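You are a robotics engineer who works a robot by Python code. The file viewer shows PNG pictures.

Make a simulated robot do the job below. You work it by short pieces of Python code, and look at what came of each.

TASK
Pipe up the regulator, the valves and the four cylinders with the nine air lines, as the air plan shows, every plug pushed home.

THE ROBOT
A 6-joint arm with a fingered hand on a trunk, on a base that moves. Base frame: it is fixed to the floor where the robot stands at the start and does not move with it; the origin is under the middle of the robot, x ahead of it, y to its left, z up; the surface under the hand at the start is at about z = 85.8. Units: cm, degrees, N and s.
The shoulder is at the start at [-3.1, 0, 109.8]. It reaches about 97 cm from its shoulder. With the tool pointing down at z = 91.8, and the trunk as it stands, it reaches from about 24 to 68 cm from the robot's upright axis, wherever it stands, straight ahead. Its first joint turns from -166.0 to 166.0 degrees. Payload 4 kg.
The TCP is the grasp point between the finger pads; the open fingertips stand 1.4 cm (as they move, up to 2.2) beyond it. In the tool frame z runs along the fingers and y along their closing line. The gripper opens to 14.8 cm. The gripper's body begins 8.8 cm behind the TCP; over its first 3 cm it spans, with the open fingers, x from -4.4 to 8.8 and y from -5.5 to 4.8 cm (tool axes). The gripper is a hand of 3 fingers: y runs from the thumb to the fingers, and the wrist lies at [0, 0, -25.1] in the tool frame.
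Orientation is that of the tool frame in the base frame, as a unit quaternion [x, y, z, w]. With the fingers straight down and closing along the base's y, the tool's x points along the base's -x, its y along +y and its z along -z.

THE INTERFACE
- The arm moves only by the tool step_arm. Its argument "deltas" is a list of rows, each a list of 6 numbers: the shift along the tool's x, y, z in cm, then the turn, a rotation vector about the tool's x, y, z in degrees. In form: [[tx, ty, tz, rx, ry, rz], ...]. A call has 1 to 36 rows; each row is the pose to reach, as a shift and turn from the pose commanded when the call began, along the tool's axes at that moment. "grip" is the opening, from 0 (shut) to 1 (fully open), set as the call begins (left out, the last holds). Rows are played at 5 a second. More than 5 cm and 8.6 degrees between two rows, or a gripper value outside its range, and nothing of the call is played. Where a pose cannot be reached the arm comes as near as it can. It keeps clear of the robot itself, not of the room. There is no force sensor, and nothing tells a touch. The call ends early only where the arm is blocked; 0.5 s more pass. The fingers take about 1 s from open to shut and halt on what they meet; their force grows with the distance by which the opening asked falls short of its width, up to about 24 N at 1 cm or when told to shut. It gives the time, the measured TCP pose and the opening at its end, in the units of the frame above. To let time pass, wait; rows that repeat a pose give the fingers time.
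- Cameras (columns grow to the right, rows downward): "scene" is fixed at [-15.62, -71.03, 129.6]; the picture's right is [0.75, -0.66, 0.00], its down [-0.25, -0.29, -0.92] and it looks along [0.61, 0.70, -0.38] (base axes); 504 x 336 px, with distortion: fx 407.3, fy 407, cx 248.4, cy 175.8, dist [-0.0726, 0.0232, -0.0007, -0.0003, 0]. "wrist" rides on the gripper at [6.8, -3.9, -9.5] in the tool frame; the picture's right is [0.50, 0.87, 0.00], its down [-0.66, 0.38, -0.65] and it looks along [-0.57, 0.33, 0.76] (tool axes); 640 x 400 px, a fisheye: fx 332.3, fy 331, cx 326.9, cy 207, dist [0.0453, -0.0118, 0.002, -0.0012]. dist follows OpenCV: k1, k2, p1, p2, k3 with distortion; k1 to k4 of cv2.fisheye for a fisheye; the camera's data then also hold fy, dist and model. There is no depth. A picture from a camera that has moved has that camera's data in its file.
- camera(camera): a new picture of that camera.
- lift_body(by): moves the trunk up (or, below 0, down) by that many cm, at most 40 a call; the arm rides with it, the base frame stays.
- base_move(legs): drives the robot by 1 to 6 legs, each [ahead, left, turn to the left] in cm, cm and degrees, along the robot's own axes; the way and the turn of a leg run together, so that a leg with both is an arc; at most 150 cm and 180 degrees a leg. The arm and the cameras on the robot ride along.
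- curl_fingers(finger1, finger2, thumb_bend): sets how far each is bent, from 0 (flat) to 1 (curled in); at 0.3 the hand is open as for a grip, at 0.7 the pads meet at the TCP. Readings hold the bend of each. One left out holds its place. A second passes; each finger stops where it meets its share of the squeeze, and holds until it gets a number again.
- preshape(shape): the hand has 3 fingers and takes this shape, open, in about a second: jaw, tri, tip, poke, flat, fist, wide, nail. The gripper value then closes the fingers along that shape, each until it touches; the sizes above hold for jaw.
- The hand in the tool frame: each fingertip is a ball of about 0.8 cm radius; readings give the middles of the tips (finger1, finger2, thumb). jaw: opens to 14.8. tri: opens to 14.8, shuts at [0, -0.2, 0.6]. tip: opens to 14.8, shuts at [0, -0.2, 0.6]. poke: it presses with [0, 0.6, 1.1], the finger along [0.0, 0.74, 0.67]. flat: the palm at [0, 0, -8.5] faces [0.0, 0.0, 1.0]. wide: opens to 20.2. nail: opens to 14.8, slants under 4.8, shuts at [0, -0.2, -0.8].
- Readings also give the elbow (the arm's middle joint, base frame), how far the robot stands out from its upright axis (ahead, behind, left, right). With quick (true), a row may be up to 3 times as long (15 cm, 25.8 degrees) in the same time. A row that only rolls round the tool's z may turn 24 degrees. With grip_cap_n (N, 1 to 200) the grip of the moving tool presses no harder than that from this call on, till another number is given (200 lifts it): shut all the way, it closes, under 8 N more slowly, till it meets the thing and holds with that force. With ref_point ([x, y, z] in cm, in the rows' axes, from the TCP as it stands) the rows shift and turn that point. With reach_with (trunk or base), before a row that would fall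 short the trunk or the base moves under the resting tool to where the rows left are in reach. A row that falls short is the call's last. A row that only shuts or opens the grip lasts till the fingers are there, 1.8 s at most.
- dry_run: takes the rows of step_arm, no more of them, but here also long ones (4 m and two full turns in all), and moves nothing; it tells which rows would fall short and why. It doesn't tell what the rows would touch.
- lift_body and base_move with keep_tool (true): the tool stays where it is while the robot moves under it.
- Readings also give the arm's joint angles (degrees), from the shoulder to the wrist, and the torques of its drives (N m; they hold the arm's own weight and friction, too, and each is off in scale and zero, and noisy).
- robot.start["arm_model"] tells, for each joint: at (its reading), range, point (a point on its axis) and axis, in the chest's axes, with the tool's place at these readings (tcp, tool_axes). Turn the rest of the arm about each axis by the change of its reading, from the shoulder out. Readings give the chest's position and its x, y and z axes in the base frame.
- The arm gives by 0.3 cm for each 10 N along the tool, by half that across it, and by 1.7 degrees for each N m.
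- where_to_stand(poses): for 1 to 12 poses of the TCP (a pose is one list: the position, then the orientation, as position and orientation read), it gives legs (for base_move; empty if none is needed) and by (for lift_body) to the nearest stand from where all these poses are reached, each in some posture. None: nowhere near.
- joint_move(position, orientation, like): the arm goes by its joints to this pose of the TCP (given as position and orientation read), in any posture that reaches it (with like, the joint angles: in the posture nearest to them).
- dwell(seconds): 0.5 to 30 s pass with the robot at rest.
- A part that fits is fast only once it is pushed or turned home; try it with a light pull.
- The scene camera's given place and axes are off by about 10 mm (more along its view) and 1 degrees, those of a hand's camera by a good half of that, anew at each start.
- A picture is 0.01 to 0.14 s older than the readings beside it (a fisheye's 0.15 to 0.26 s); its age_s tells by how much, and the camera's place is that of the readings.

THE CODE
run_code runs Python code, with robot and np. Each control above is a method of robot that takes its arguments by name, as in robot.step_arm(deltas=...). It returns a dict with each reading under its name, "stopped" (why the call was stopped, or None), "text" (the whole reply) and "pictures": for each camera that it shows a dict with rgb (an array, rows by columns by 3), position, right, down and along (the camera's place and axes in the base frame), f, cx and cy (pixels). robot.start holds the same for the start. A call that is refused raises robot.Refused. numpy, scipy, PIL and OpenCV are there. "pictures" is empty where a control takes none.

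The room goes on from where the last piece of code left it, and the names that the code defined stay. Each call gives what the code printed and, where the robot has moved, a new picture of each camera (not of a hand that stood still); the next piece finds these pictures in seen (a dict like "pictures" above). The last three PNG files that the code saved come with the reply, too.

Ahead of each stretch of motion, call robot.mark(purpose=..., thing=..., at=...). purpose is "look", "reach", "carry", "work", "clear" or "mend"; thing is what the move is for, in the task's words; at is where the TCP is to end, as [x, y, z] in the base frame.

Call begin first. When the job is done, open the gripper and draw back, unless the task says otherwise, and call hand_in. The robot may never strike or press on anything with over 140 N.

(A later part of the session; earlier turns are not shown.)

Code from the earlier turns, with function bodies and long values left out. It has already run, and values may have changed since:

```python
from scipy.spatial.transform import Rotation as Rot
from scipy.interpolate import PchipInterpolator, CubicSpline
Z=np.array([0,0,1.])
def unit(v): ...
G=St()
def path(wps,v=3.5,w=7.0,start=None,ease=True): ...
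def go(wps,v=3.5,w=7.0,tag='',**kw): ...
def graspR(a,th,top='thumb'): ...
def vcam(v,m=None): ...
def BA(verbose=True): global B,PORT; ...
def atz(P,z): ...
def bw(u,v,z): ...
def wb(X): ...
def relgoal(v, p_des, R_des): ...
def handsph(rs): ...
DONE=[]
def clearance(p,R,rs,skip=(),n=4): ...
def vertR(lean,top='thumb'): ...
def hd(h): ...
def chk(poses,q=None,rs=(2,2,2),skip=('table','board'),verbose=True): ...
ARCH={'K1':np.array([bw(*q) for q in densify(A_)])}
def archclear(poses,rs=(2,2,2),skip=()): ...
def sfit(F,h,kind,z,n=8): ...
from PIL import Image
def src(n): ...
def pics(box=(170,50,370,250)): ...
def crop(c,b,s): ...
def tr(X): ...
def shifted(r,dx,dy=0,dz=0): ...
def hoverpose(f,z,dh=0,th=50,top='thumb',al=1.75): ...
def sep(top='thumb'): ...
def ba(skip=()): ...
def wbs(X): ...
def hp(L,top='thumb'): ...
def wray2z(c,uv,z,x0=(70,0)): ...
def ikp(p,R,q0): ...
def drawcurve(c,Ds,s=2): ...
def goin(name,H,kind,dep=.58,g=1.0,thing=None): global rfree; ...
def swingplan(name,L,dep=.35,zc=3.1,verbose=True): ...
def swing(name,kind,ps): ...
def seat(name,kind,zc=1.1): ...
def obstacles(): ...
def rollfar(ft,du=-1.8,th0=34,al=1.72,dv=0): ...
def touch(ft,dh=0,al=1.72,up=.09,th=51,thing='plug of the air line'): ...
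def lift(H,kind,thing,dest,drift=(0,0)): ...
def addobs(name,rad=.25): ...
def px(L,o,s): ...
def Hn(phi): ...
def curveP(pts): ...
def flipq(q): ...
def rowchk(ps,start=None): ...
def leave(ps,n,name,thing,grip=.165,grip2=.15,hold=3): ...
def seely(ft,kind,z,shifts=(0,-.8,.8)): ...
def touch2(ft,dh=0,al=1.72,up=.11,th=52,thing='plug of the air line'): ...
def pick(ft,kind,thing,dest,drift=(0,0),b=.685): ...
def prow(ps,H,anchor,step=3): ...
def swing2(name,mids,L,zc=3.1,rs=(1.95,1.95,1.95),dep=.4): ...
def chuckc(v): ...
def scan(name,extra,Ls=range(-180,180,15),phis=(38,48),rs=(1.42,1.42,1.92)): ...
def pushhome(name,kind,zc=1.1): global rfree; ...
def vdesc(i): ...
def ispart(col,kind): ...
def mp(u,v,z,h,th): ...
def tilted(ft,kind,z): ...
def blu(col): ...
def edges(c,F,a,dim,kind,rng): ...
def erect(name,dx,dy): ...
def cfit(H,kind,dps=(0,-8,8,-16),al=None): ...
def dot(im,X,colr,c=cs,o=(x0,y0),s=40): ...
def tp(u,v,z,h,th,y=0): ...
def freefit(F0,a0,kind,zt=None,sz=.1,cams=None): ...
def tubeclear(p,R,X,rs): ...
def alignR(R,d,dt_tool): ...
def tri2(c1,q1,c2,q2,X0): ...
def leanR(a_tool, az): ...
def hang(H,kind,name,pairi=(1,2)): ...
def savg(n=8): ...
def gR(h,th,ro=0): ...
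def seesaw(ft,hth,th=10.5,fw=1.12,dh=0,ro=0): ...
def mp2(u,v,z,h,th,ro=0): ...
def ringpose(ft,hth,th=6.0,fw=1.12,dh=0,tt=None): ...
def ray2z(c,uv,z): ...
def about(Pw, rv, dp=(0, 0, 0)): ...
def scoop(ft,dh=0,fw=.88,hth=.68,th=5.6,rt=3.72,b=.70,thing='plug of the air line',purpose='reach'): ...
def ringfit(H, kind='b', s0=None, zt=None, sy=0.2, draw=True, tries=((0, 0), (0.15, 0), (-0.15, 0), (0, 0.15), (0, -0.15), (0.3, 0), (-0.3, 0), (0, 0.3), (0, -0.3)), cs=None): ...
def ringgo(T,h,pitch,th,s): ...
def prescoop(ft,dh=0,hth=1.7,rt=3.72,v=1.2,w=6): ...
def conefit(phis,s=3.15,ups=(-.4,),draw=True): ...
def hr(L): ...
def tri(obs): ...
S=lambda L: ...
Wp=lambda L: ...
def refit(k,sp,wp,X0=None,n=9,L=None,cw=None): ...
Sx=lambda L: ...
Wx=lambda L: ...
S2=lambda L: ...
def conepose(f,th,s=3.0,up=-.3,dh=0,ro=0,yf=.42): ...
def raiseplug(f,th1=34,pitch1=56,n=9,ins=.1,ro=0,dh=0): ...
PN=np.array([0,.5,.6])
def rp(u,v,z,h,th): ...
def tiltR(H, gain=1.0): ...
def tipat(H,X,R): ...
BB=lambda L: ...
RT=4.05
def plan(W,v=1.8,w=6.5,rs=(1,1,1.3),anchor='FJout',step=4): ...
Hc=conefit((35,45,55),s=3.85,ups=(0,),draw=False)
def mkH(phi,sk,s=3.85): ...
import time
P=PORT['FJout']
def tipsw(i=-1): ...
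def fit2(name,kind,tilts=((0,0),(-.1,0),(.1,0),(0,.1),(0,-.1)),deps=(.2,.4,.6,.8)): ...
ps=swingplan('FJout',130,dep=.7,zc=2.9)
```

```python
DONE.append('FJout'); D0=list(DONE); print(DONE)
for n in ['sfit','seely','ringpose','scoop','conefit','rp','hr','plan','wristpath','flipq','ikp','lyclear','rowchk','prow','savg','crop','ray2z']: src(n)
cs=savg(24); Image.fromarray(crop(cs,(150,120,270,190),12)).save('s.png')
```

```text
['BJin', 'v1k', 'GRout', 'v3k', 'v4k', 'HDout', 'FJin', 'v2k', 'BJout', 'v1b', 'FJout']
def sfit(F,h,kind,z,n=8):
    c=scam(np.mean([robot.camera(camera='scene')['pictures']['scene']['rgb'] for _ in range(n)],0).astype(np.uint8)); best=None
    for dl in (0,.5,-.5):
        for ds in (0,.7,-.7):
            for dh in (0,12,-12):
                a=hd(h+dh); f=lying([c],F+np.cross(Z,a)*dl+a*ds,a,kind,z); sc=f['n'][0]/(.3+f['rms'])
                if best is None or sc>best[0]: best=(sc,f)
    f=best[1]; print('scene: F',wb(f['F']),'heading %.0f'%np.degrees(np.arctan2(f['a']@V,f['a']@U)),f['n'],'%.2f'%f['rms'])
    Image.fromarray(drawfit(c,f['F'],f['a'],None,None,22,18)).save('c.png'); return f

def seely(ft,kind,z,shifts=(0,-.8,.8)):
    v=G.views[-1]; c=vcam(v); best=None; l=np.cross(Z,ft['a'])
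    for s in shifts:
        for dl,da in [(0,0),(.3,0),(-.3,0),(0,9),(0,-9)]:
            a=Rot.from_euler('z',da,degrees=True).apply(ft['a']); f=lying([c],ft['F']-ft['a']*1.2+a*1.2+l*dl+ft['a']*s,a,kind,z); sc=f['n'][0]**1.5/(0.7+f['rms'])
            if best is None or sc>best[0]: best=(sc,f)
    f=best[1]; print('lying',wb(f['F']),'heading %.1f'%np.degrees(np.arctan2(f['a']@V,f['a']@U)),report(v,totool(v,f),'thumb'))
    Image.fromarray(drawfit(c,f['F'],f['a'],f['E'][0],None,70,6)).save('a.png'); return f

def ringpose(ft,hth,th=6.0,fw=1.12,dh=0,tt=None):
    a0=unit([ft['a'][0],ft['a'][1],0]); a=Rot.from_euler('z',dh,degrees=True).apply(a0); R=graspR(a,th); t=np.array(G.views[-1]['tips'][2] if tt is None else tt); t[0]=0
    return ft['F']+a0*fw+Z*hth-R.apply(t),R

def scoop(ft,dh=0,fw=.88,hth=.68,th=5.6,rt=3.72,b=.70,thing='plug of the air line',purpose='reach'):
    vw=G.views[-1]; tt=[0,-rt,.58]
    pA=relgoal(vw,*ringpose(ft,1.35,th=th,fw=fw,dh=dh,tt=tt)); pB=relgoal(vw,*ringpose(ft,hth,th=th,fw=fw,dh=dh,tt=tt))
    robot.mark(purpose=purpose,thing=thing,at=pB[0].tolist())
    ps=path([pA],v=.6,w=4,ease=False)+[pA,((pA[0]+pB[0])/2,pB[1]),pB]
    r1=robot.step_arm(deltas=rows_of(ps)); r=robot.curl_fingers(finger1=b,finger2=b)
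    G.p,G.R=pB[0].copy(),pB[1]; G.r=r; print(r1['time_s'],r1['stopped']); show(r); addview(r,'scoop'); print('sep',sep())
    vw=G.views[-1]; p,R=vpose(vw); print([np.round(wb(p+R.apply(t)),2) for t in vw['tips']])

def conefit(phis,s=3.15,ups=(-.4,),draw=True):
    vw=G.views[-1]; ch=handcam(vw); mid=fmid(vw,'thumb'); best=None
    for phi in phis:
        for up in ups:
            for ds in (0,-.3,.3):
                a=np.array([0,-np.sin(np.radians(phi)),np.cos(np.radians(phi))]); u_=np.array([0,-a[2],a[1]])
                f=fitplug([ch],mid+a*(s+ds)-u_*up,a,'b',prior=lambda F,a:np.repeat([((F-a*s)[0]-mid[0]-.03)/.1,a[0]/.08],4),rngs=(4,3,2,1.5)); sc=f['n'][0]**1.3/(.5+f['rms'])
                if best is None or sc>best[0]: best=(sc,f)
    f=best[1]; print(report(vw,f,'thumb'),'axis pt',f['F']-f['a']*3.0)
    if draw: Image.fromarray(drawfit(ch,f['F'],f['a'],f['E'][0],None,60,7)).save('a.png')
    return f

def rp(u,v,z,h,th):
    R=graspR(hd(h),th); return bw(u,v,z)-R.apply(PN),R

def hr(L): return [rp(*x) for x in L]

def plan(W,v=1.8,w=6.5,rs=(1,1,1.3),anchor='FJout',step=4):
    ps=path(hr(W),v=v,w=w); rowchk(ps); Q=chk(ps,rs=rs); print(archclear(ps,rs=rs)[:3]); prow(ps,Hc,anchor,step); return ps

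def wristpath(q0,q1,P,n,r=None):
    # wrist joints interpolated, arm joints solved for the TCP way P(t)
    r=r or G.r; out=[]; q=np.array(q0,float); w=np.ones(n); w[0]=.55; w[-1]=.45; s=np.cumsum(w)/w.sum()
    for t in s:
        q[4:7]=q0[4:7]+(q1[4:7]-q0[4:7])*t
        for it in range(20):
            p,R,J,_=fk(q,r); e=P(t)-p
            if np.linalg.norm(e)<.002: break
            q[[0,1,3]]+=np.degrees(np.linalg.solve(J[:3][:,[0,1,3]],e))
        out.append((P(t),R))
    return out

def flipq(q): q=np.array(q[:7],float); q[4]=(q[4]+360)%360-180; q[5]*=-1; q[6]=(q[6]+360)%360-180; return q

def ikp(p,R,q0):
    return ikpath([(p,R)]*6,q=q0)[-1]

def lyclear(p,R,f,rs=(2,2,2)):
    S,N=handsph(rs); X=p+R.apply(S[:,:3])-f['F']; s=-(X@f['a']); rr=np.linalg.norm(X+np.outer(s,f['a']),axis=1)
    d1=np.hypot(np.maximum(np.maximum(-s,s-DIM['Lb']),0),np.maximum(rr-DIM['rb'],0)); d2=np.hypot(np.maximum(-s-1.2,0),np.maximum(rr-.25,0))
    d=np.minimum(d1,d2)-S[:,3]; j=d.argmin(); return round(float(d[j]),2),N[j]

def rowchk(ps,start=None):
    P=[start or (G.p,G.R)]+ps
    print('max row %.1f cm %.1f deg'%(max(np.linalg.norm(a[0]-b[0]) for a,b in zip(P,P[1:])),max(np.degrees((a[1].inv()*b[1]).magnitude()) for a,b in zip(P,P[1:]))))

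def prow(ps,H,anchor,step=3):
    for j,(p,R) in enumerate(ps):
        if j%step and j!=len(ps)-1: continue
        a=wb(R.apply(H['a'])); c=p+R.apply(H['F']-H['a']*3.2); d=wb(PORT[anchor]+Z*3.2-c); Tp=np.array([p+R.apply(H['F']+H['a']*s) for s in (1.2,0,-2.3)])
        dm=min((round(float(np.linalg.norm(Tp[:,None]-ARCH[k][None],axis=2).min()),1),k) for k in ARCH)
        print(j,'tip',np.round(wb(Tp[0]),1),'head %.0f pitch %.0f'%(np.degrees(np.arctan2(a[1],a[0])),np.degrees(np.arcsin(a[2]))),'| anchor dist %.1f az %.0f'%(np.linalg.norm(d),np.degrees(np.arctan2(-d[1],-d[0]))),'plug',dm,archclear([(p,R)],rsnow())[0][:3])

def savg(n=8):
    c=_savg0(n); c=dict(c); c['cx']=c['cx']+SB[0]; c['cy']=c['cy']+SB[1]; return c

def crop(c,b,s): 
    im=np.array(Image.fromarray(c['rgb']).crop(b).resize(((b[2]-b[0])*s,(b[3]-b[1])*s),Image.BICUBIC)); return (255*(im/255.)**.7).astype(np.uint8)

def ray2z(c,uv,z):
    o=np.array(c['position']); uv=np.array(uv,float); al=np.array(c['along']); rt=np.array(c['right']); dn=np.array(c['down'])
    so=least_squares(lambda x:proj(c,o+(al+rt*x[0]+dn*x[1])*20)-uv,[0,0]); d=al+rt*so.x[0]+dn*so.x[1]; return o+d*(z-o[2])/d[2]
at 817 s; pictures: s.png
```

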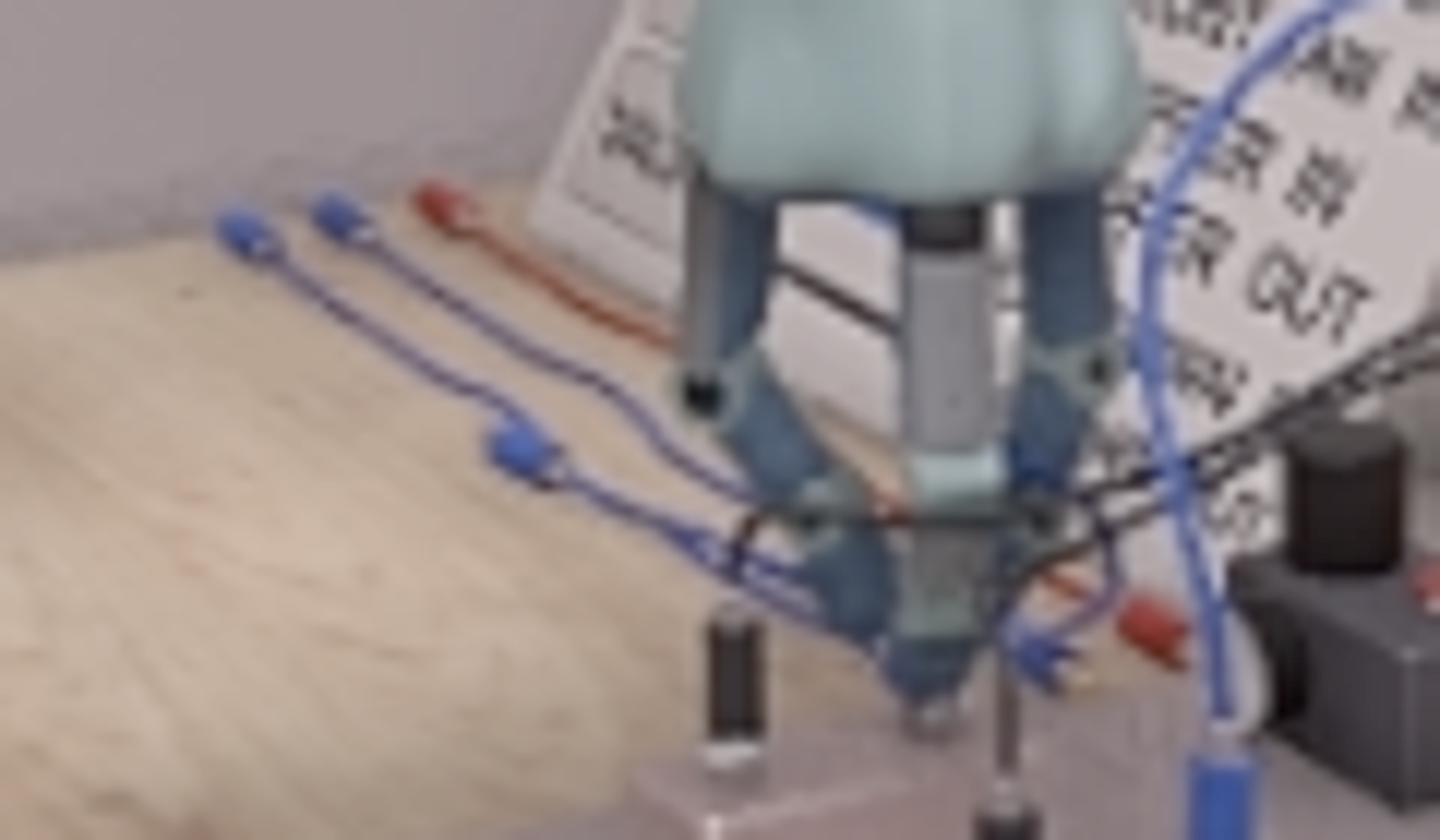

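```python
X=ray2z(cs,(150+520/12,120+450/12),85.66); print(wb(X))
ft=sfit(X+hd(95)*1.1,95,'b',85.66)
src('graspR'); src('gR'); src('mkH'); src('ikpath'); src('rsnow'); print(PN,RT,Hc)
def leanscan(name,Ls,H=None,zs=(0,-.8),skip=()):
    H=H or mkH(45,0); P=PORT[name]
    for L in Ls:
        R=leanR(H['a'],L); ps=[(P+Z*z-R.apply(H['F']+H['a']*1.2),R) for z in (6,3,0,-1.4)]
        best=None
        for q5,q6 in ((0,30),(90,40),(-90,40),(90,-40),(-90,-40),(0,-30)):
          for q7 in (-90,90):
            q=ikp(*ps[2],np.array([0,30,0,110,q5,q6,q7.__float__()]))
            q[4]=(q[4]+180)%360-180; q[6]=(q[6]+180)%360-180
            if q[7]<.05 and q[5]>0: best=q
        print(L,np.round(best[:7]) if best is not None else None,clearance(*ps[3],(1,1,1.4),skip=('c_'+name,)+skip,n=2),[a[:3] for a in archclear(ps,rs=(1,1,1.4))[:3]])
leanscan('v2b',range(-60,-200,-15))
```

```text
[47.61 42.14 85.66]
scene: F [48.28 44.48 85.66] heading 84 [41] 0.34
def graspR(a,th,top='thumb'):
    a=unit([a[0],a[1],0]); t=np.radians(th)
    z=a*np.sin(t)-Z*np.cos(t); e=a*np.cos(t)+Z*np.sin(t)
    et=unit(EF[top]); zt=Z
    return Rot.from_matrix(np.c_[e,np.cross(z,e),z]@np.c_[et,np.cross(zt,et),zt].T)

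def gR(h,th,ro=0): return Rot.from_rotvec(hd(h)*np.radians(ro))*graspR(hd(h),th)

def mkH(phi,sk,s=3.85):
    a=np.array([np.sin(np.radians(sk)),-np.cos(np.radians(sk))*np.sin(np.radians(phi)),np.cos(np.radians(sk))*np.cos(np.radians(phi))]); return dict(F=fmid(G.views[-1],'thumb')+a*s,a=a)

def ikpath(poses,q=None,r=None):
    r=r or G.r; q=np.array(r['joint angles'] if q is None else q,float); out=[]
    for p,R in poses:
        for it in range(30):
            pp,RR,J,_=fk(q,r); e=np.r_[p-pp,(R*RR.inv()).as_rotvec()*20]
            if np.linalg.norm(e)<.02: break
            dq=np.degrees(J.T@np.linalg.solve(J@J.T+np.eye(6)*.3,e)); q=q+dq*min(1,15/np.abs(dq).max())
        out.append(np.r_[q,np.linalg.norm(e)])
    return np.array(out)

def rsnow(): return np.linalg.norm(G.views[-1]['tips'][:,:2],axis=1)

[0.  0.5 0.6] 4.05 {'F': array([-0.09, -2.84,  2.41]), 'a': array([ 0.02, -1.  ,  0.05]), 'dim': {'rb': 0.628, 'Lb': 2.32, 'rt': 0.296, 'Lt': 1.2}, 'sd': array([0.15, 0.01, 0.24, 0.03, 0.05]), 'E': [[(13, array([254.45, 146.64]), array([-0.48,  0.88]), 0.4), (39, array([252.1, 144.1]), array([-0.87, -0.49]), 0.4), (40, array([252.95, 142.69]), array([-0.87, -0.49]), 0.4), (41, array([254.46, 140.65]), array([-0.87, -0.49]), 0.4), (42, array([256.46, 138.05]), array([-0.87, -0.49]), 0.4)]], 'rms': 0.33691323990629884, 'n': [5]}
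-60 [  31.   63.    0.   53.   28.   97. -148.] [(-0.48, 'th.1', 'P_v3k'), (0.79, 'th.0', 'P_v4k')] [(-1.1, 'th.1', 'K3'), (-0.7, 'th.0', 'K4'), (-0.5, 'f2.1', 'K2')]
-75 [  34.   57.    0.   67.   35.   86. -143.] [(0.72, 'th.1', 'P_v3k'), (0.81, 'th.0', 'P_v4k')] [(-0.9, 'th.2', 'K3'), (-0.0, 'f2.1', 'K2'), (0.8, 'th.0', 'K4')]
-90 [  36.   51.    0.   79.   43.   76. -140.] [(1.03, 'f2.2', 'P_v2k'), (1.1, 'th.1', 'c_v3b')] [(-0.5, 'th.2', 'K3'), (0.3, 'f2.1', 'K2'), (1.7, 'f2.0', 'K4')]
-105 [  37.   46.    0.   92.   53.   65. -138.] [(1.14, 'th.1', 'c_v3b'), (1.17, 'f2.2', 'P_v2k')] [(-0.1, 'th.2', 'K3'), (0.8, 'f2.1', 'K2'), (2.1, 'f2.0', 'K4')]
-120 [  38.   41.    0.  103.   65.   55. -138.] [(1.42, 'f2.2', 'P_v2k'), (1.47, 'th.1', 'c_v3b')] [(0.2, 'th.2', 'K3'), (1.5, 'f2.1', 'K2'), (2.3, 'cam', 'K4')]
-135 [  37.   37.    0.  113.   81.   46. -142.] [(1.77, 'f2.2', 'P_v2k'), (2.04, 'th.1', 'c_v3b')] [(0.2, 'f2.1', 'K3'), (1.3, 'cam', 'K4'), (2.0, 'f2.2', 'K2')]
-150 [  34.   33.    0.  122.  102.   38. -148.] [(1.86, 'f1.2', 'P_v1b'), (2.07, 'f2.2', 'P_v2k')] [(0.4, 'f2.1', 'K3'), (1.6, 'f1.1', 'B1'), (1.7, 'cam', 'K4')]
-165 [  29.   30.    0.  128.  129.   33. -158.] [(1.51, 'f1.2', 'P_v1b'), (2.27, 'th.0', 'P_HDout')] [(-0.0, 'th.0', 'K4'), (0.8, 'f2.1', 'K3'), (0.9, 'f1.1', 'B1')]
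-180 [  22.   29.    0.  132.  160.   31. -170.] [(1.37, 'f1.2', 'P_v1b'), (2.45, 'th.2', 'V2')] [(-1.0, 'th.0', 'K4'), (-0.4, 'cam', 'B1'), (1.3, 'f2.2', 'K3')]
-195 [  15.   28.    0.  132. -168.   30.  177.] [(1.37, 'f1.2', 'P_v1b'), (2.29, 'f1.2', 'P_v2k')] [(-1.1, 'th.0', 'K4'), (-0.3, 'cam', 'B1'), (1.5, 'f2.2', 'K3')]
at 817 s; pictures: c.png
```

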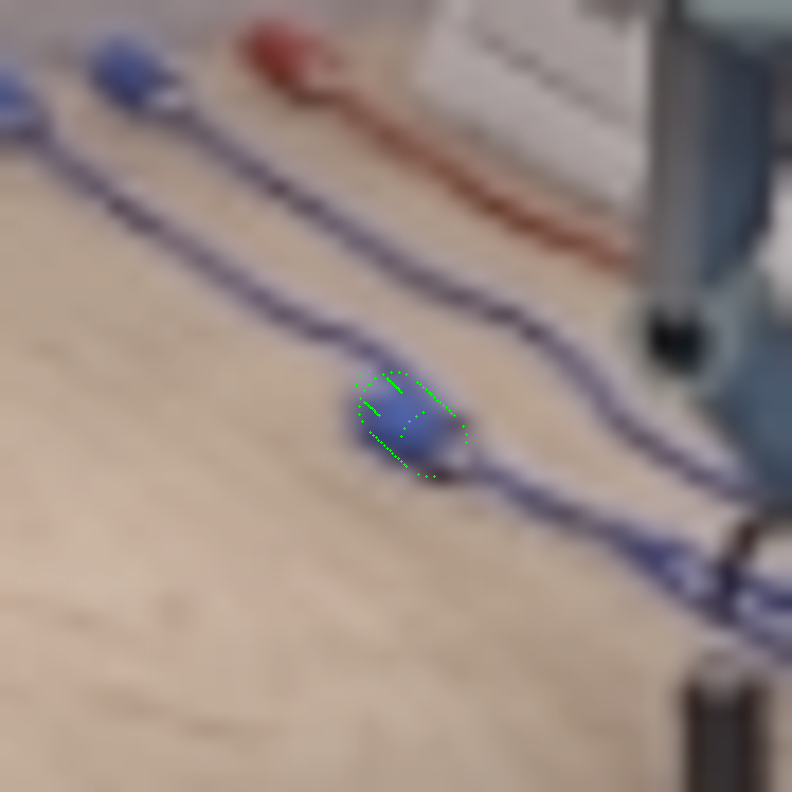

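```python
def allq(p,R):
    out=[]
    for q5,q6 in ((0,30),(90,40),(-90,40),(160,30)):
        for q7 in (-90,90):
            az=np.degrees(np.arctan2(p[1],p[0]))
            q=ikp(p,R,np.array([az,35,0,100,q5,q6,q7],float)); q[4]=(q[4]+180)%360-180; q[6]=(q[6]+180)%360-180
            if q[7]<.05:
                if q[5]<0: q=np.r_[flipq(q),q[7]]
                return np.round(q[:7]),np.round(flipq(q))
f0=dict(F=bw(47.4,43.3,85.66),a=hd(95))
for th,ro in ((6.3,0),(8,0),(10,0),(6.3,4),(6.3,-4),(8,4),(8,-4)):
    R=gR(95,th,ro); p=f0['F']+f0['a']*.84+Z*.77-R.apply([0,-RT,.58]); print(th,ro,*allq(p,R))
```

```text
6.3 0 [-28.  55.   0.  76.   5.  42. 119.] [ -28.   55.    0.   76. -175.  -42.  -61.]
8 0 [-27.  54.   0.  77.   7.  41. 116.] [ -27.   54.    0.   77. -173.  -41.  -64.]
10 0 [-27.  54.   0.  78.  10.  39. 113.] [ -27.   54.    0.   78. -170.  -39.  -67.]
6.3 4 [-27.  57.   0.  71.   7.  49. 117.] [ -27.   57.    0.   71. -173.  -49.  -63.]
6.3 -4 [-29.  53.   0.  80.   2.  37. 122.] [ -29.   53.    0.   80. -178.  -37.  -58.]
8 4 [-27.  56.   0.  72.  10.  47. 115.] [ -27.   56.    0.   72. -170.  -47.  -65.]
8 -4 [-28.  53.   0.  81.   4.  35. 119.] [ -28.   53.    0.   81. -176.  -35.  -61.]
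at 817 s; pictures: none, as the robot has not moved
```

```python
NR=26; DS=39/NR
def rodX(p0,Rs): return np.vstack([p0,p0+np.cumsum(Rs.apply([0,0,DS]),0)])
def rodsolve(p0,R0,Rs,end=None,sph=None,Lg=14.,it=200,kt=.77,zmin=85.2):
    # Rs: frames of the segments (z along the tube); end=(point, frame) of the held end
    w=DS/Lg**3; Kd=np.array([1,1,kt])/DS; tri_=np.tril(np.ones((NR,NR)))
    for k in range(it):
        X=rodX(p0,Rs); Rp=Rot.concatenate([R0,Rs[:-1]]); om=(Rp.inv()*Rs).as_rotvec(); M=Rp.apply(om*Kd); M[0]*=2
        Hs=np.eye(3*NR)/DS; Hs[:3,:3]*=2; Fo=np.zeros((NR,3)); Fo[:,2]-=w
        def Jn(j):
            d=X[j+1]-X[:NR]; J=np.zeros((3,NR,3)); 
            for a in range(3): J[:,:,a]=np.cross(np.eye(3)[a],d).T
            J[:,j+1:]=0; return J.reshape(3,-1)
        g=np.zeros(3*NR)
        for j in np.where(X[1:,2]<zmin)[0]:
            J=Jn(j)[2]; Fo[j,2]+=.05*(zmin-X[j+1,2]); Hs+=.05*np.outer(J,J)
        if sph is not None:
            D=X[1:NR-1,None]-sph[None,:,:3]; dn=np.linalg.norm(D,axis=2); pen=sph[None,:,3]+.2-dn
            for j in np.where(pen.max(1)>0)[0]:
                m=pen[j].argmax(); n=D[j,m]/dn[j,m]; Fo[j]+=.1*pen[j,m]*n; J=n@Jn(j); Hs+=.1*np.outer(J,J)
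        Me=np.zeros(3)
        if end is not None:
            J=Jn(NR-1); Fe=.5*(end[0]-X[-1]); Fo[-1]+=Fe; Hs+=.5*J.T@J
            Me=Rs[-1].apply((Rs[-1].inv()*end[1]).as_rotvec()*Kd*2); Hs+=np.kron(np.ones((NR,NR)),np.eye(3))*2/DS
        Fc=np.cumsum(Fo[::-1],0)[::-1]; Tc=np.cumsum(np.cross(X[1:],Fo)[::-1],0)[::-1]-np.cross(X[:NR],Fc)
        g=(Tc+Me-M).ravel(); d=np.linalg.solve(Hs,g).reshape(NR,3)*.7; cd=np.cumsum(d,0); m=np.abs(cd).max()
        if m>.15: cd*=.15/m
        Rs=Rot.from_rotvec(cd)*Rs
        if m<3e-4: break
    return Rs,dict(X=rodX(p0,Rs),tw=float(np.degrees(om[:,2].sum())),Mb=Me,it=k)
def fromZ(t): 
    w=np.cross(Z,t); n=np.linalg.norm(w); return Rot.from_rotvec(w/n*np.arctan2(n,t[2])) if n>1e-9 else Rot.identity()
def rodinit(Xc):
    s=np.r_[0,np.cumsum(np.linalg.norm(np.diff(Xc,axis=0),axis=1))]; Y=PchipInterpolator(s,Xc)(np.linspace(0,s[-1],NR+1)); T=np.diff(Y,axis=0); T/=np.linalg.norm(T,axis=1)[:,None]
    R=fromZ(T[0]); out=[R]
    for a,b in zip(T,T[1:]):
        w=np.cross(a,b); n=np.linalg.norm(w); R=Rot.from_rotvec(w/max(n,1e-9)*np.arctan2(n,a@b))*R; out.append(R)
    return Rot.concatenate(out)
def rodcarry(anchor,cone,a0,poses,H0,H1=None,contact=True,Lg=14.):
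    # the tail lies with its sleeve's tip at cone and heading a0; poses[0] is the pinch pose
    p0=PORT[anchor]+Z*3.25; d=unit(atz(cone-p0,0))
    Rs=rodinit(np.array([p0,p0+Z*2,p0+Z*4+d*3,p0+d*9,atz(p0+d*17,86),cone-a0*4,cone])); R0=Rs[0]*Rot.identity(); R0=fromZ(Z)
    for _ in range(3):
        Re=Rs[-1]; t=Re.apply(Z); w=np.cross(t,a0); Re=Rot.from_rotvec(w)*Re; Rs,o=rodsolve(p0,R0,Rs,(cone,Re),Lg=Lg)
    p,R=poses[0]; t=Re.apply(Z); aw=R.apply(H0['a']); w=np.cross(t,aw); Rel=R.inv()*Rot.from_rotvec(unit(w)*np.arccos(np.clip(t@aw,-1,1)))*Re
    S,N=handsph((1,1,1.4)); S=S[[i for i,n in enumerate(N) if not (n.endswith('.2') and i%5>=3)]]; out=[]
    for p,R in poses:
        Rs,o=rodsolve(p0,R0,Rs,(p+R.apply(PN),R*Rel),np.c_[p+R.apply(S[:,:3]),S[:,3]] if contact else None,Lg=Lg,it=80); o['Mt']=R.inv().apply(o['Mb']); o['Xt']=R.inv().apply(o['X']-p); out.append(o)
    return out
import matplotlib
```

```text
Traceback (most recent call last):
  File "code594", line 49, in <module>
    import matplotlib
ModuleNotFoundError: No module named 'matplotlib'
at 817 s; pictures: none, as the robot has not moved
```

```python
from PIL import ImageDraw
def drawrods(sets,fn='a.png',sc=11):
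    im=Image.new('RGB',(1900,900),'white'); d=ImageDraw.Draw(im)
    def views(X):
        b=np.array([wb(x) for x in X]); return [np.c_[(50-b[:,1])*sc+10,(70-b[:,0])*sc+10],np.c_[(50-b[:,1])*sc+10,890-(b[:,2]-84)*sc*.85],np.c_[(b[:,0]-25)*sc*1.4+1100,890-(b[:,2]-84)*sc*1.4]]
    for k,Xa in ARCH.items():
        for v in views(Xa): d.line([tuple(x) for x in v],fill=(0,0,0) if k[0]=='K' else (0,0,255),width=2)
    for k,Pp in PORT.items():
        for v in views([Pp]): d.ellipse([v[0,0]-4,v[0,1]-4,v[0,0]+4,v[0,1]+4],outline=(0,120,0) if k not in DONE else (150,150,150),width=2)
    for X,col,wd in sets:
        for v in views(X): d.line([tuple(x) for x in v],fill=col,width=wd)
    im.save(fn)
H45=mkH(45,0); H45=dict(F=PN+H45['a']*3.8,a=H45['a'])
def simW(W,anchor,cone,h,step=3,col=(255,0,0)):
    P_=hr(W); ps=[P_[0]]+path(P_[1:],v=1.8,w=6.5,start=P_[0]); out=rodcarry(anchor,cone,hd(h),ps,H45)
    for j in list(range(0,len(ps),step))+[len(ps)-1]:
        o=out[j]; xt=o['Xt'][-5]; print(j,'pinch',np.round(wb(o['X'][-1])),'twist %.0f'%o['tw'],'M tool',np.round(o['Mt'],2),'tube 6cm up in tool',np.round(xt,1),o['it'])
    return [(out[j]['X'],tuple(int(c*.5+127) for c in col),1) for j in range(0,len(ps),step)]+[(out[-1]['X'],col,4)]
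Wccw=[(47.7,39.2,85.9,95,6.3),(47.5,38,92,95,0),(45,32,104,110,-5),(39,22,114,150,0),(37,11,119,185,0),(42,0,118,235,-15),(50,-7,113,260,-30),(53.3,-8.4,106,260,-45),(53.3,-8.4,95,260,-45)]
Wcw=[(47.7,39.2,85.9,95,6.3),(47.5,38,92,95,0),(49,32,104,70,-5),(53,20,114,30,-10),(56,6,116,-25,-15),(55,-5,114,-80,-30),(53.3,-8.4,106,-110,-45),(53.3,-8.4,95,-120,-45)]
t0=time.time(); s1=simW(Wccw,'FJout',bw(47.7,39.2,85.7),95,step=5); print(time.time()-t0); s2=simW(Wcw,'FJout',bw(47.7,39.2,85.7),95,step=5,col=(0,160,0)); drawrods(s1+s2)
```

```text
0 pinch [48. 39. 86.] twist -20 M tool [ 0.03 -0.   -0.01] tube 6cm up in tool [-0.2  4.4 -3.9] 14
5 pinch [47. 37. 94.] twist -22 M tool [ 0.02  0.   -0.01] tube 6cm up in tool [-0.1  4.6 -3.8] 7
10 pinch [ 46.  34. 102.] twist -24 M tool [ 0.    0.   -0.01] tube 6cm up in tool [-0.2  4.8 -3.5] 7
15 pinch [ 43.  29. 108.] twist -17 M tool [-0.02 -0.   -0.01] tube 6cm up in tool [-0.4  5.1 -3.2] 13
20 pinch [ 39.  23. 114.] twist 9 M tool [-0.05 -0.02 -0.02] tube 6cm up in tool [-0.6  5.4 -2.7] 13
25 pinch [ 37.  15. 118.] twist 50 M tool [-0.1  -0.04 -0.02] tube 6cm up in tool [-0.8  5.7 -2. ] 9
30 pinch [ 38.   8. 119.] twist 93 M tool [-0.13 -0.06 -0.01] tube 6cm up in tool [-0.8  5.9 -1.5] 13
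35 pinch [ 41.   1. 118.] twist 142 M tool [-0.15 -0.07  0.01] tube 6cm up in tool [-0.6  6.  -1.1] 10
40 pinch [ 47.  -5. 116.] twist 185 M tool [-0.17 -0.07  0.03] tube 6cm up in tool [-0.2  6.  -1. ] 10
45 pinch [ 52.  -8. 110.] twist 221 M tool [-0.15 -0.06  0.06] tube 6cm up in tool [ 0.3  6.  -1.2] 13
50 pinch [ 53.  -8. 101.] twist 244 M tool [-0.08 -0.05  0.08] tube 6cm up in tool [ 0.5  5.6 -2.4] 12
54 pinch [53. -8. 95.] twist 251 M tool [-0.03 -0.04  0.09] tube 6cm up in tool [ 0.7  5.1 -3.1] 10
0.5786118507385254
0 pinch [48. 39. 86.] twist -20 M tool [ 0.03 -0.   -0.01] tube 6cm up in tool [-0.2  4.4 -3.9] 14
5 pinch [48. 37. 94.] twist -16 M tool [ 0.02  0.   -0.01] tube 6cm up in tool [-0.1  4.6 -3.8] 10
10 pinch [ 49.  34. 102.] twist -5 M tool [ 0.01  0.   -0.  ] tube 6cm up in tool [-0.   4.8 -3.6] 12
15 pinch [ 50.  28. 108.] twist -6 M tool [-0.03  0.    0.  ] tube 6cm up in tool [ 0.1  5.2 -3.1] 13
20 pinch [ 53.  22. 113.] twist -24 M tool [-0.07  0.02  0.01] tube 6cm up in tool [ 0.3  5.6 -2.4] 12
25 pinch [ 54.  14. 115.] twist -54 M tool [-0.1   0.03  0.01] tube 6cm up in tool [ 0.5  5.7 -2. ] 14
30 pinch [ 56.   6. 116.] twist -86 M tool [-0.12  0.05  0.01] tube 6cm up in tool [ 0.6  5.8 -1.7] 14
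35 pinch [ 56.  -1. 115.] twist -100 M tool [-0.15  0.08  0.03] tube 6cm up in tool [ 1.2  5.8 -1.3] 13
40 pinch [ 55.  -6. 113.] twist -98 M tool [-0.14  0.11  0.06] tube 6cm up in tool [ 1.9  5.6 -1.3] 15
45 pinch [ 53.  -8. 105.] twist -85 M tool [-0.06  0.09  0.05] tube 6cm up in tool [ 1.8  5.1 -2.5] 13
50 pinch [53. -8. 96.] twist -81 M tool [-0.03  0.05  0.01] tube 6cm up in tool [ 0.9  5.  -3.1] 10
51 pinch [53. -8. 95.] twist -80 M tool [-0.03  0.05  0.01] tube 6cm up in tool [ 0.8  5.  -3.2] 7
at 817 s; pictures: a.png
```

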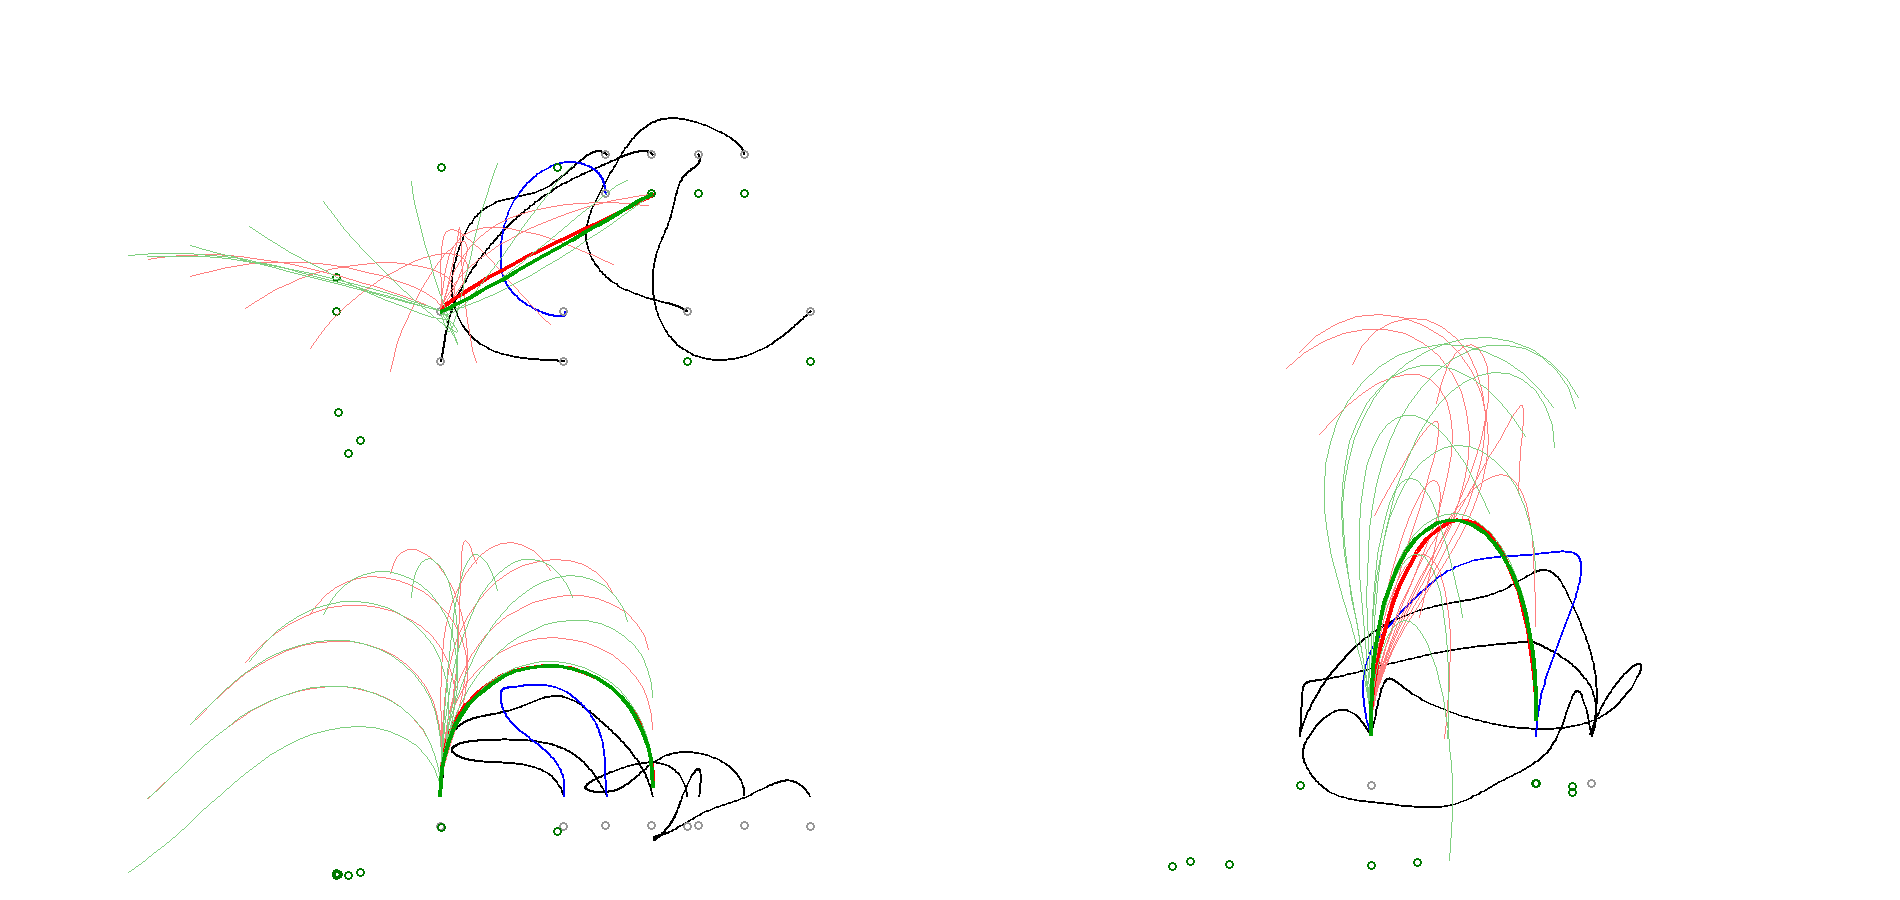

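```python
P_=hr(Wccw); ps=[P_[0]]+path(P_[1:],v=1.8,w=6.5,start=P_[0]); Q=chk(ps,q=[-28,55,0,76,5,42,119],rs=(1,1,1.4))
print(np.round(Q[::5,:7]))
for Lg in (10,8):
    out=rodcarry('FJout',bw(47.7,39.2,85.7),hd(95),ps,H45,Lg=Lg); o=out[-1]; print(Lg,o['tw'],np.round(o['Xt'][-5],1),np.round([wb(x) for x in o['X'][::4]],1))
# lift-off
pu=atz(G.p,104); hov=ringpose(f0,7,th=8,fw=.92,tt=[0,-RT,.58])
W=[(atz(G.p,98),G.R),(pu+bw(0,2,0),G.R),(bw(45,26,105),graspR(hd(112),4)),hov]
ps=path(W,v=3.0,w=7); rowchk(ps); chk(ps,rs=(2,2,2),skip=('table','board','c_FJout','P_FJout')); print(archclear(ps)[:3]); print(wb(hov[0]))
```

```text
rows 55 end q [  37.   49.    0.   87.   50.   68. -139.] min margin [127.  64.  99.  34. 114.  39.  33.] min q6 42 max step 11 err 0.01 clear ((1.41, 'f2.2', 'P_v2k'), 54)
[[ -28.   54.    0.   77.    5.   42.  119.]
 [ -29.   47.    0.   76.   -3.   53.  124.]
 [ -29.   36.    0.   83.   -7.   59.  115.]
 [ -27.   23.    0.   93.   -6.   60.   94.]
 [ -22.   11.    0.  103.   -2.   62.   65.]
 [ -14.    1.    0.  108.   -1.   67.   33.]
 [  -0.   -5.    0.  112.    2.   64.  -10.]
 [  17.   -2.    0.  112.   15.   59.  -64.]
 [  30.   13.    0.  101.   29.   66. -103.]
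 [  36.   31.    0.   89.   40.   74. -124.]
 [  37.   42.    0.   88.   48.   72. -134.]]
10 250.7223610572924 [ 0.3  5.2 -3. ] [[ 42.6  10.8  94.1]
 [ 43.6  10.3  99.9]
 [ 46.2   7.9 104.7]
 [ 49.2   3.6 107.5]
 [ 51.7  -1.8 107.1]
 [ 52.9  -6.3 103.5]
 [ 53.3  -8.3  98. ]]
8 150.7562172866913 [-3.2  4.7 -0.7] [[42.6 10.8 94.1]
 [46.2  8.8 97.5]
 [51.5  6.5 95.8]
 [56.6  4.  94.1]
 [60.3 -0.3 95.5]
 [59.1 -5.1 98.5]
 [54.4 -8.1 97.7]]
max row 2.9 cm 4.6 deg
rows 16 end q [-28.  48.   0.  77.   7.  46. 118.] min margin [136.  70.  99.  31. 157.  61.  54.] min q6 33 max step 6 err 0.02 clear ((2.22, 'th.2', 'P_FJin'), 0)
[(-0.7, 'f2.2', 'K1', 1), (-0.4, 'f2.2', 'K2', 2), (2.6, 'f2.0', 'B1', 1)]
[47.68 40.14 92.67]
at 817 s; pictures: none, as the robot has not moved
```

```python
ps=[(G.p-Z*.25,G.R)]*2+path(W,v=3.0,w=7,start=(G.p-Z*.25,G.R))
leave(ps,7,'FJout','free plug of the blue air line',grip=.19,grip2=.19); pics((160,110,300,220))
```

```text
t 821.5 pos [53.71, 31.85, 92.75] err [0.03 0.18 0.08] rot err [ 0.04  0.2  -0.03] gap 3.01 stopped None
  tips [[1.9, 1.17, 0.46], [-1.95, 1.09, 0.52], [0.01, -2.18, 0.6]] bend [0.62, 0.63, 0.62] 
  q [-27.7, 48.6, 0.0, 76.7, 6.7, 46.9, 117.7] tau [-0.21, -24.75, -0.11, -6.17, 0.11, -0.24, 0.0]
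at 822 s; pictures: scene, wrist, w.png, s.png
```

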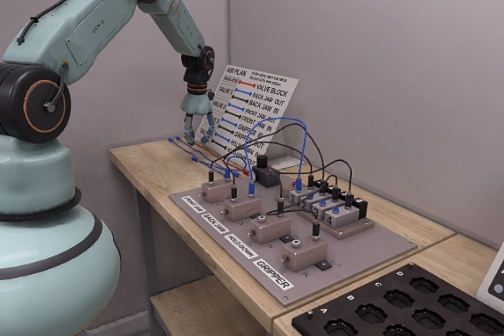

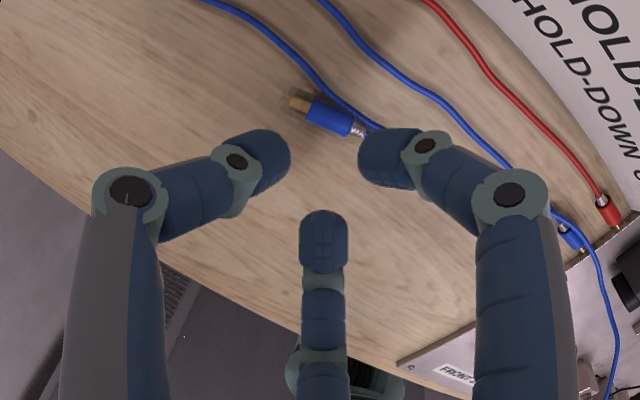

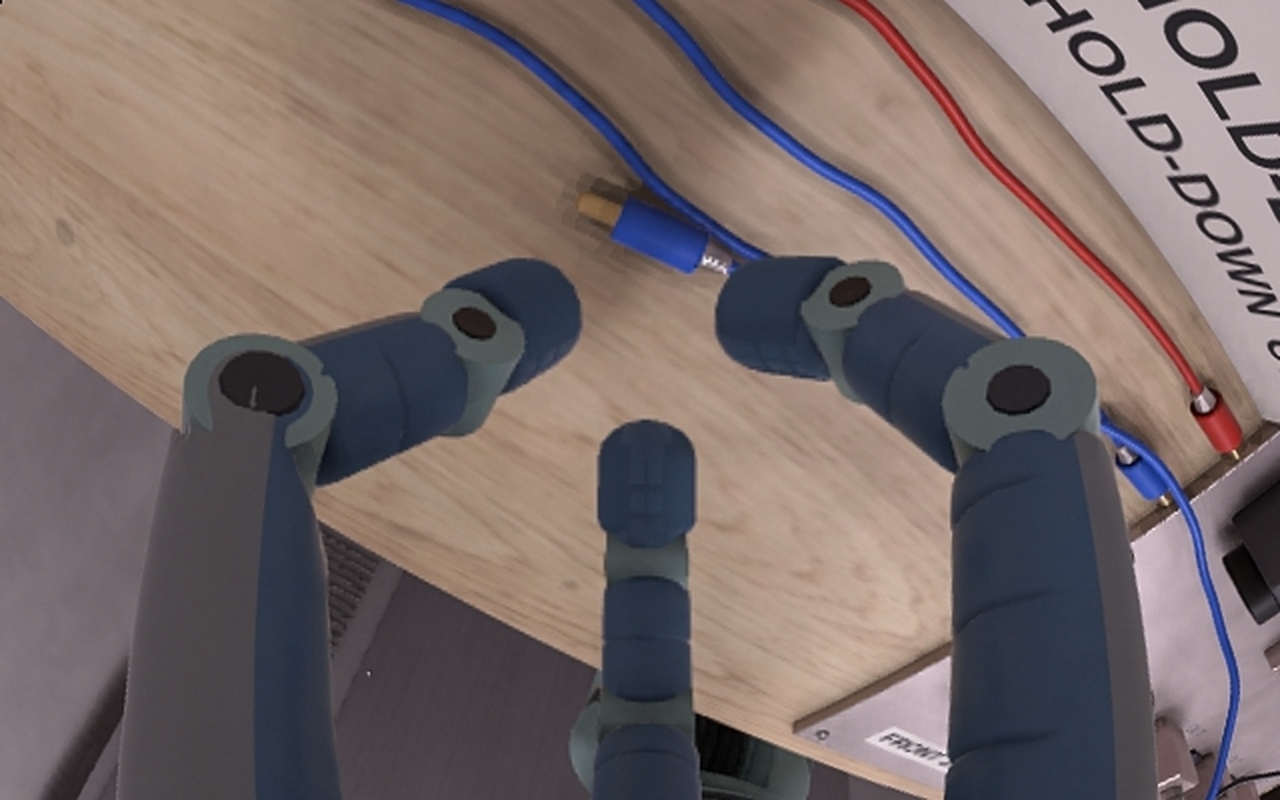

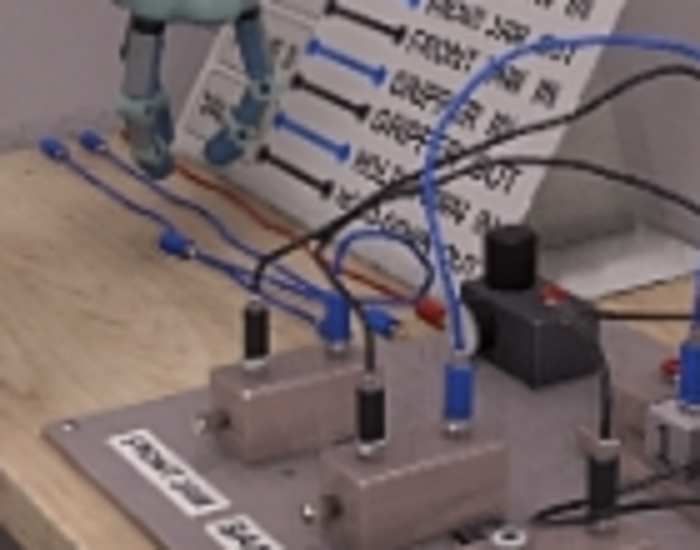

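```python
c=vcam(G.views[-1]); A_=ray2z(c,(617/2,221/2),85.66); B_=ray2z(c,(700/2,254/2),85.66); print(wb(A_),wb(B_))
ft=seely(dict(F=A_,a=unit(A_-B_)),'b',85.66,shifts=(0,-.3,.3))
print([np.round(wb(ray2z(c,(x/2,y/2),85.2)),1) for x,y in [(560,88),(650,180),(700,220),(765,257)]], 'cone',wb(ft['F']-ft['a']*3.2))
g=relgoal(G.views[-1],*ringpose(ft,2.2,th=8,fw=.92,tt=[0,-RT,.58]))
robot.mark(purpose='reach',thing='free plug of the blue air line',at=g[0].tolist())
robot.curl_fingers(finger1=.652,finger2=.652,thumb_bend=.525)
go([g],v=2,w=5,tag='hover',hold=3); ft=seely(ft,'b',85.66,shifts=(0,-.4,.4)); pics((160,110,300,220))
```

```text
[47.1  42.06 85.66] [47.7  39.74 85.66]
lying [47.25 42.09 85.7 ] heading 101.8 phi 81.6 skew -6.8 | along -2.81 up 6.40 side 0.11 n [62] rms 0.54
[array([49.1, 45.3, 85.2]), array([48.4, 42. , 85.2]), array([48.3, 40.3, 85.2]), array([48.6, 38.2, 85.2])] cone [47.9  38.95 85.71]
t 823.9 pos [53.72, 30.34, 87.87] err [0.05 0.11 0.05] rot err [ 0.41  0.18 -0.1 ] gap 3.74 stopped None
  tips [[1.47, 0.95, 0.5], [-1.54, 0.92, 0.51], [0.03, -4.06, 0.61]] bend [0.65, 0.65, 0.52] 
  q [-26.0, 52.8, 0.0, 77.5, 8.4, 42.7, 107.7] tau [-0.77, -24.73, -0.28, -5.53, 0.05, -0.12, 0.07]
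lying [47.22 41.94 85.7 ] heading 101.7 phi 81.3 skew -0.0 | along -4.02 up 1.50 side 0.01 n [66] rms 0.58
at 824 s; pictures: scene, wrist, a.png, w.png, s.png
```

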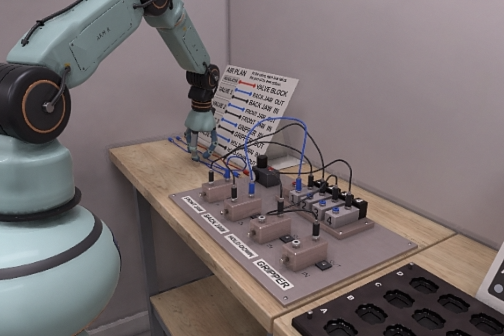

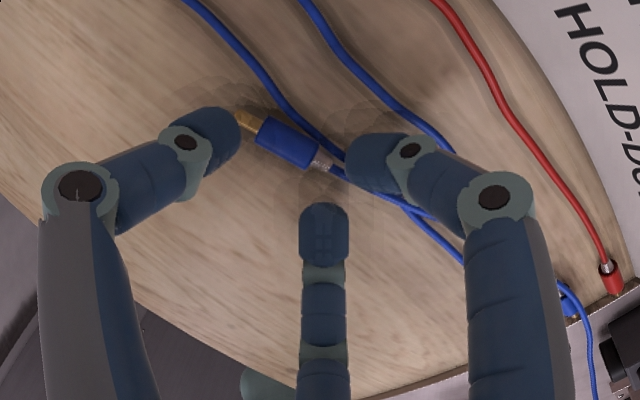

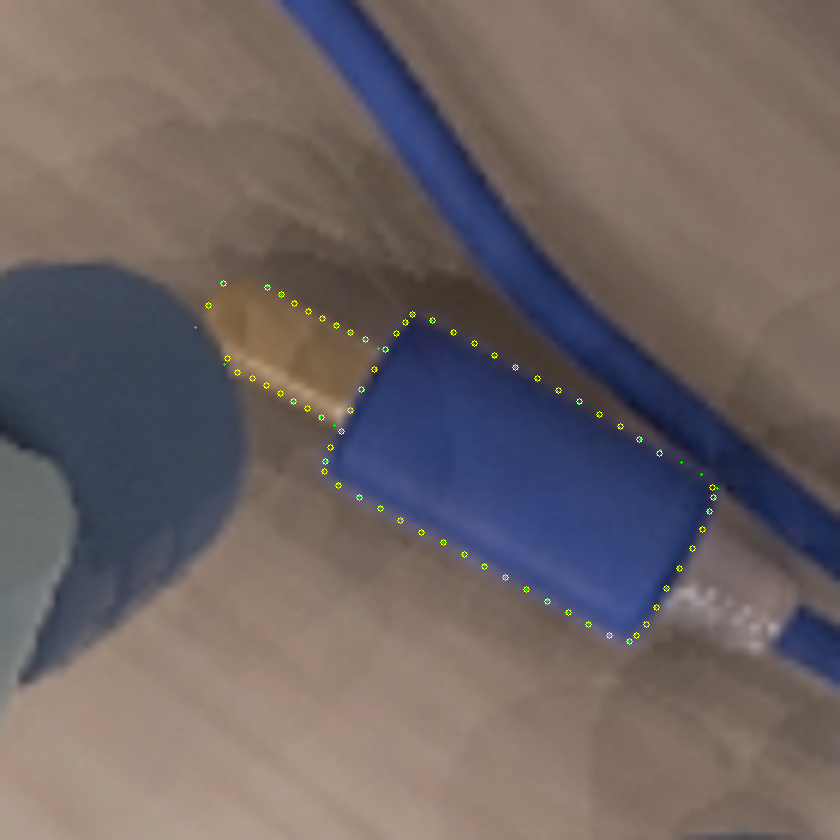

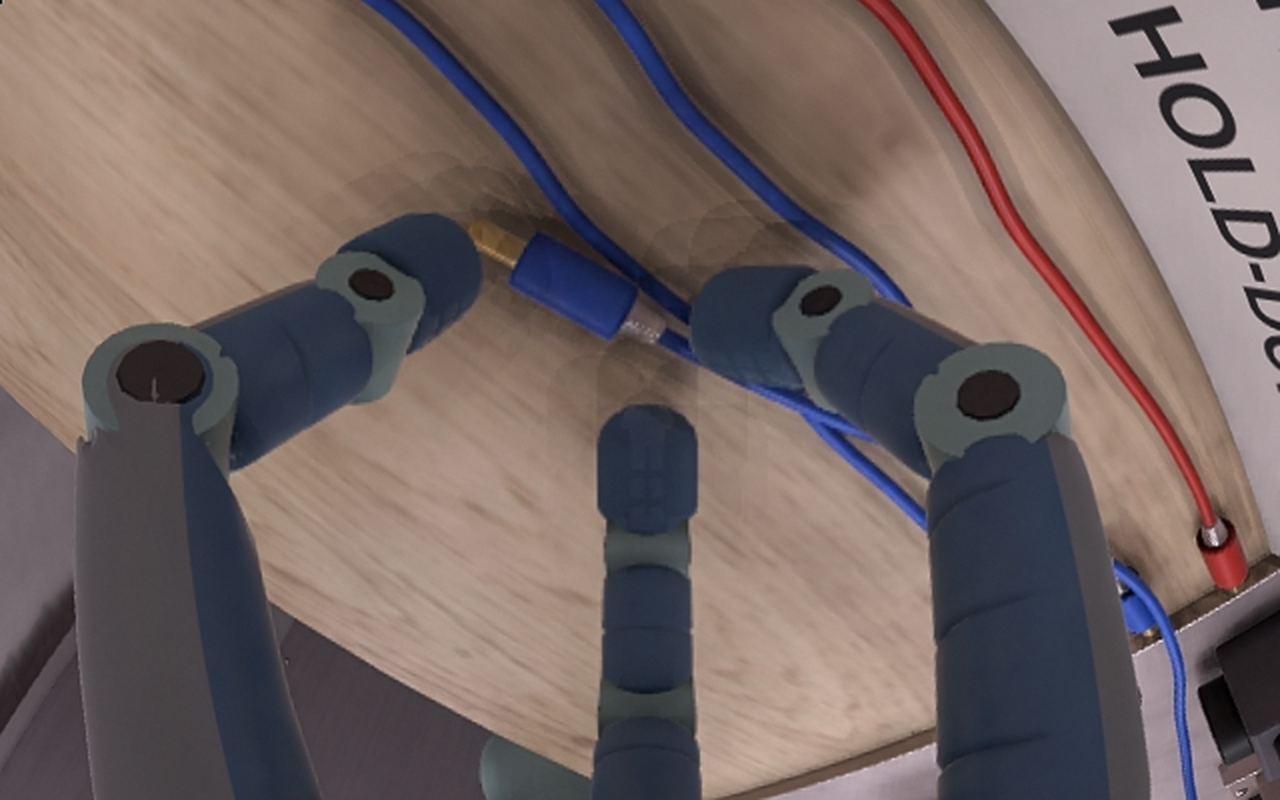

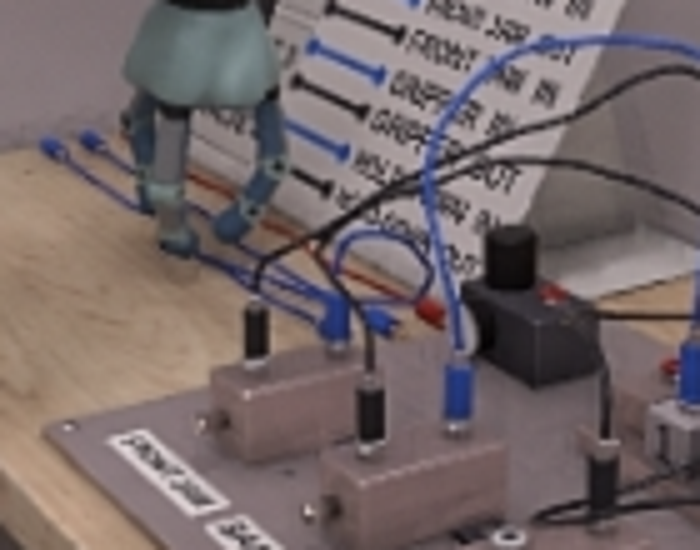

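```python
g=relgoal(G.views[-1],*ringpose(ft,1.6,th=7,fw=.88,tt=[0,-RT,.58])); go([g],v=.8,w=4,tag='hover',hold=2,quiet=True); ft=seely(ft,'b',85.66,shifts=(0,-.3,.3))
scoop(ft,fw=.84,hth=.77,th=6.3,rt=RT,b=.697,thing='free plug of the blue air line')
f=conefit((70,80,90),3.7,(-.1,)); pics((160,110,300,220))
```

```text
lying [47.26 41.97 85.72] heading 101.6 phi 83.0 skew 0.1 | along -4.15 up 1.01 side 0.07 n [58] rms 0.45
825.7 None
t 826.6 pos [53.7, 30.35, 86.76] err [0.02 0.14 0.14] rot err [ 0.21  0.01 -0.19] gap 3.16 stopped None
  tips [[0.94, 0.48, 0.65], [-0.89, 0.46, 0.6], [0.03, -4.06, 0.61]] bend [0.69, 0.69, 0.52] 
  q [-26.8, 54.2, 0.0, 76.6, 5.4, 42.8, 110.7] tau [-0.92, -24.06, 0.08, -5.59, 0.05, -0.09, 0.1]
sep 1.83
[array([48.9 , 38.61, 85.97]), array([47.11, 38.26, 86.02]), array([47.1 , 42.85, 86.5 ])]
phi 80.5 skew 0.0 | along -3.60 up 0.09 side 0.05 n [53] rms 0.42 axis pt [ 0.08 -0.1   0.82]
at 827 s; pictures: scene, wrist, a.png, w.png, s.png
```

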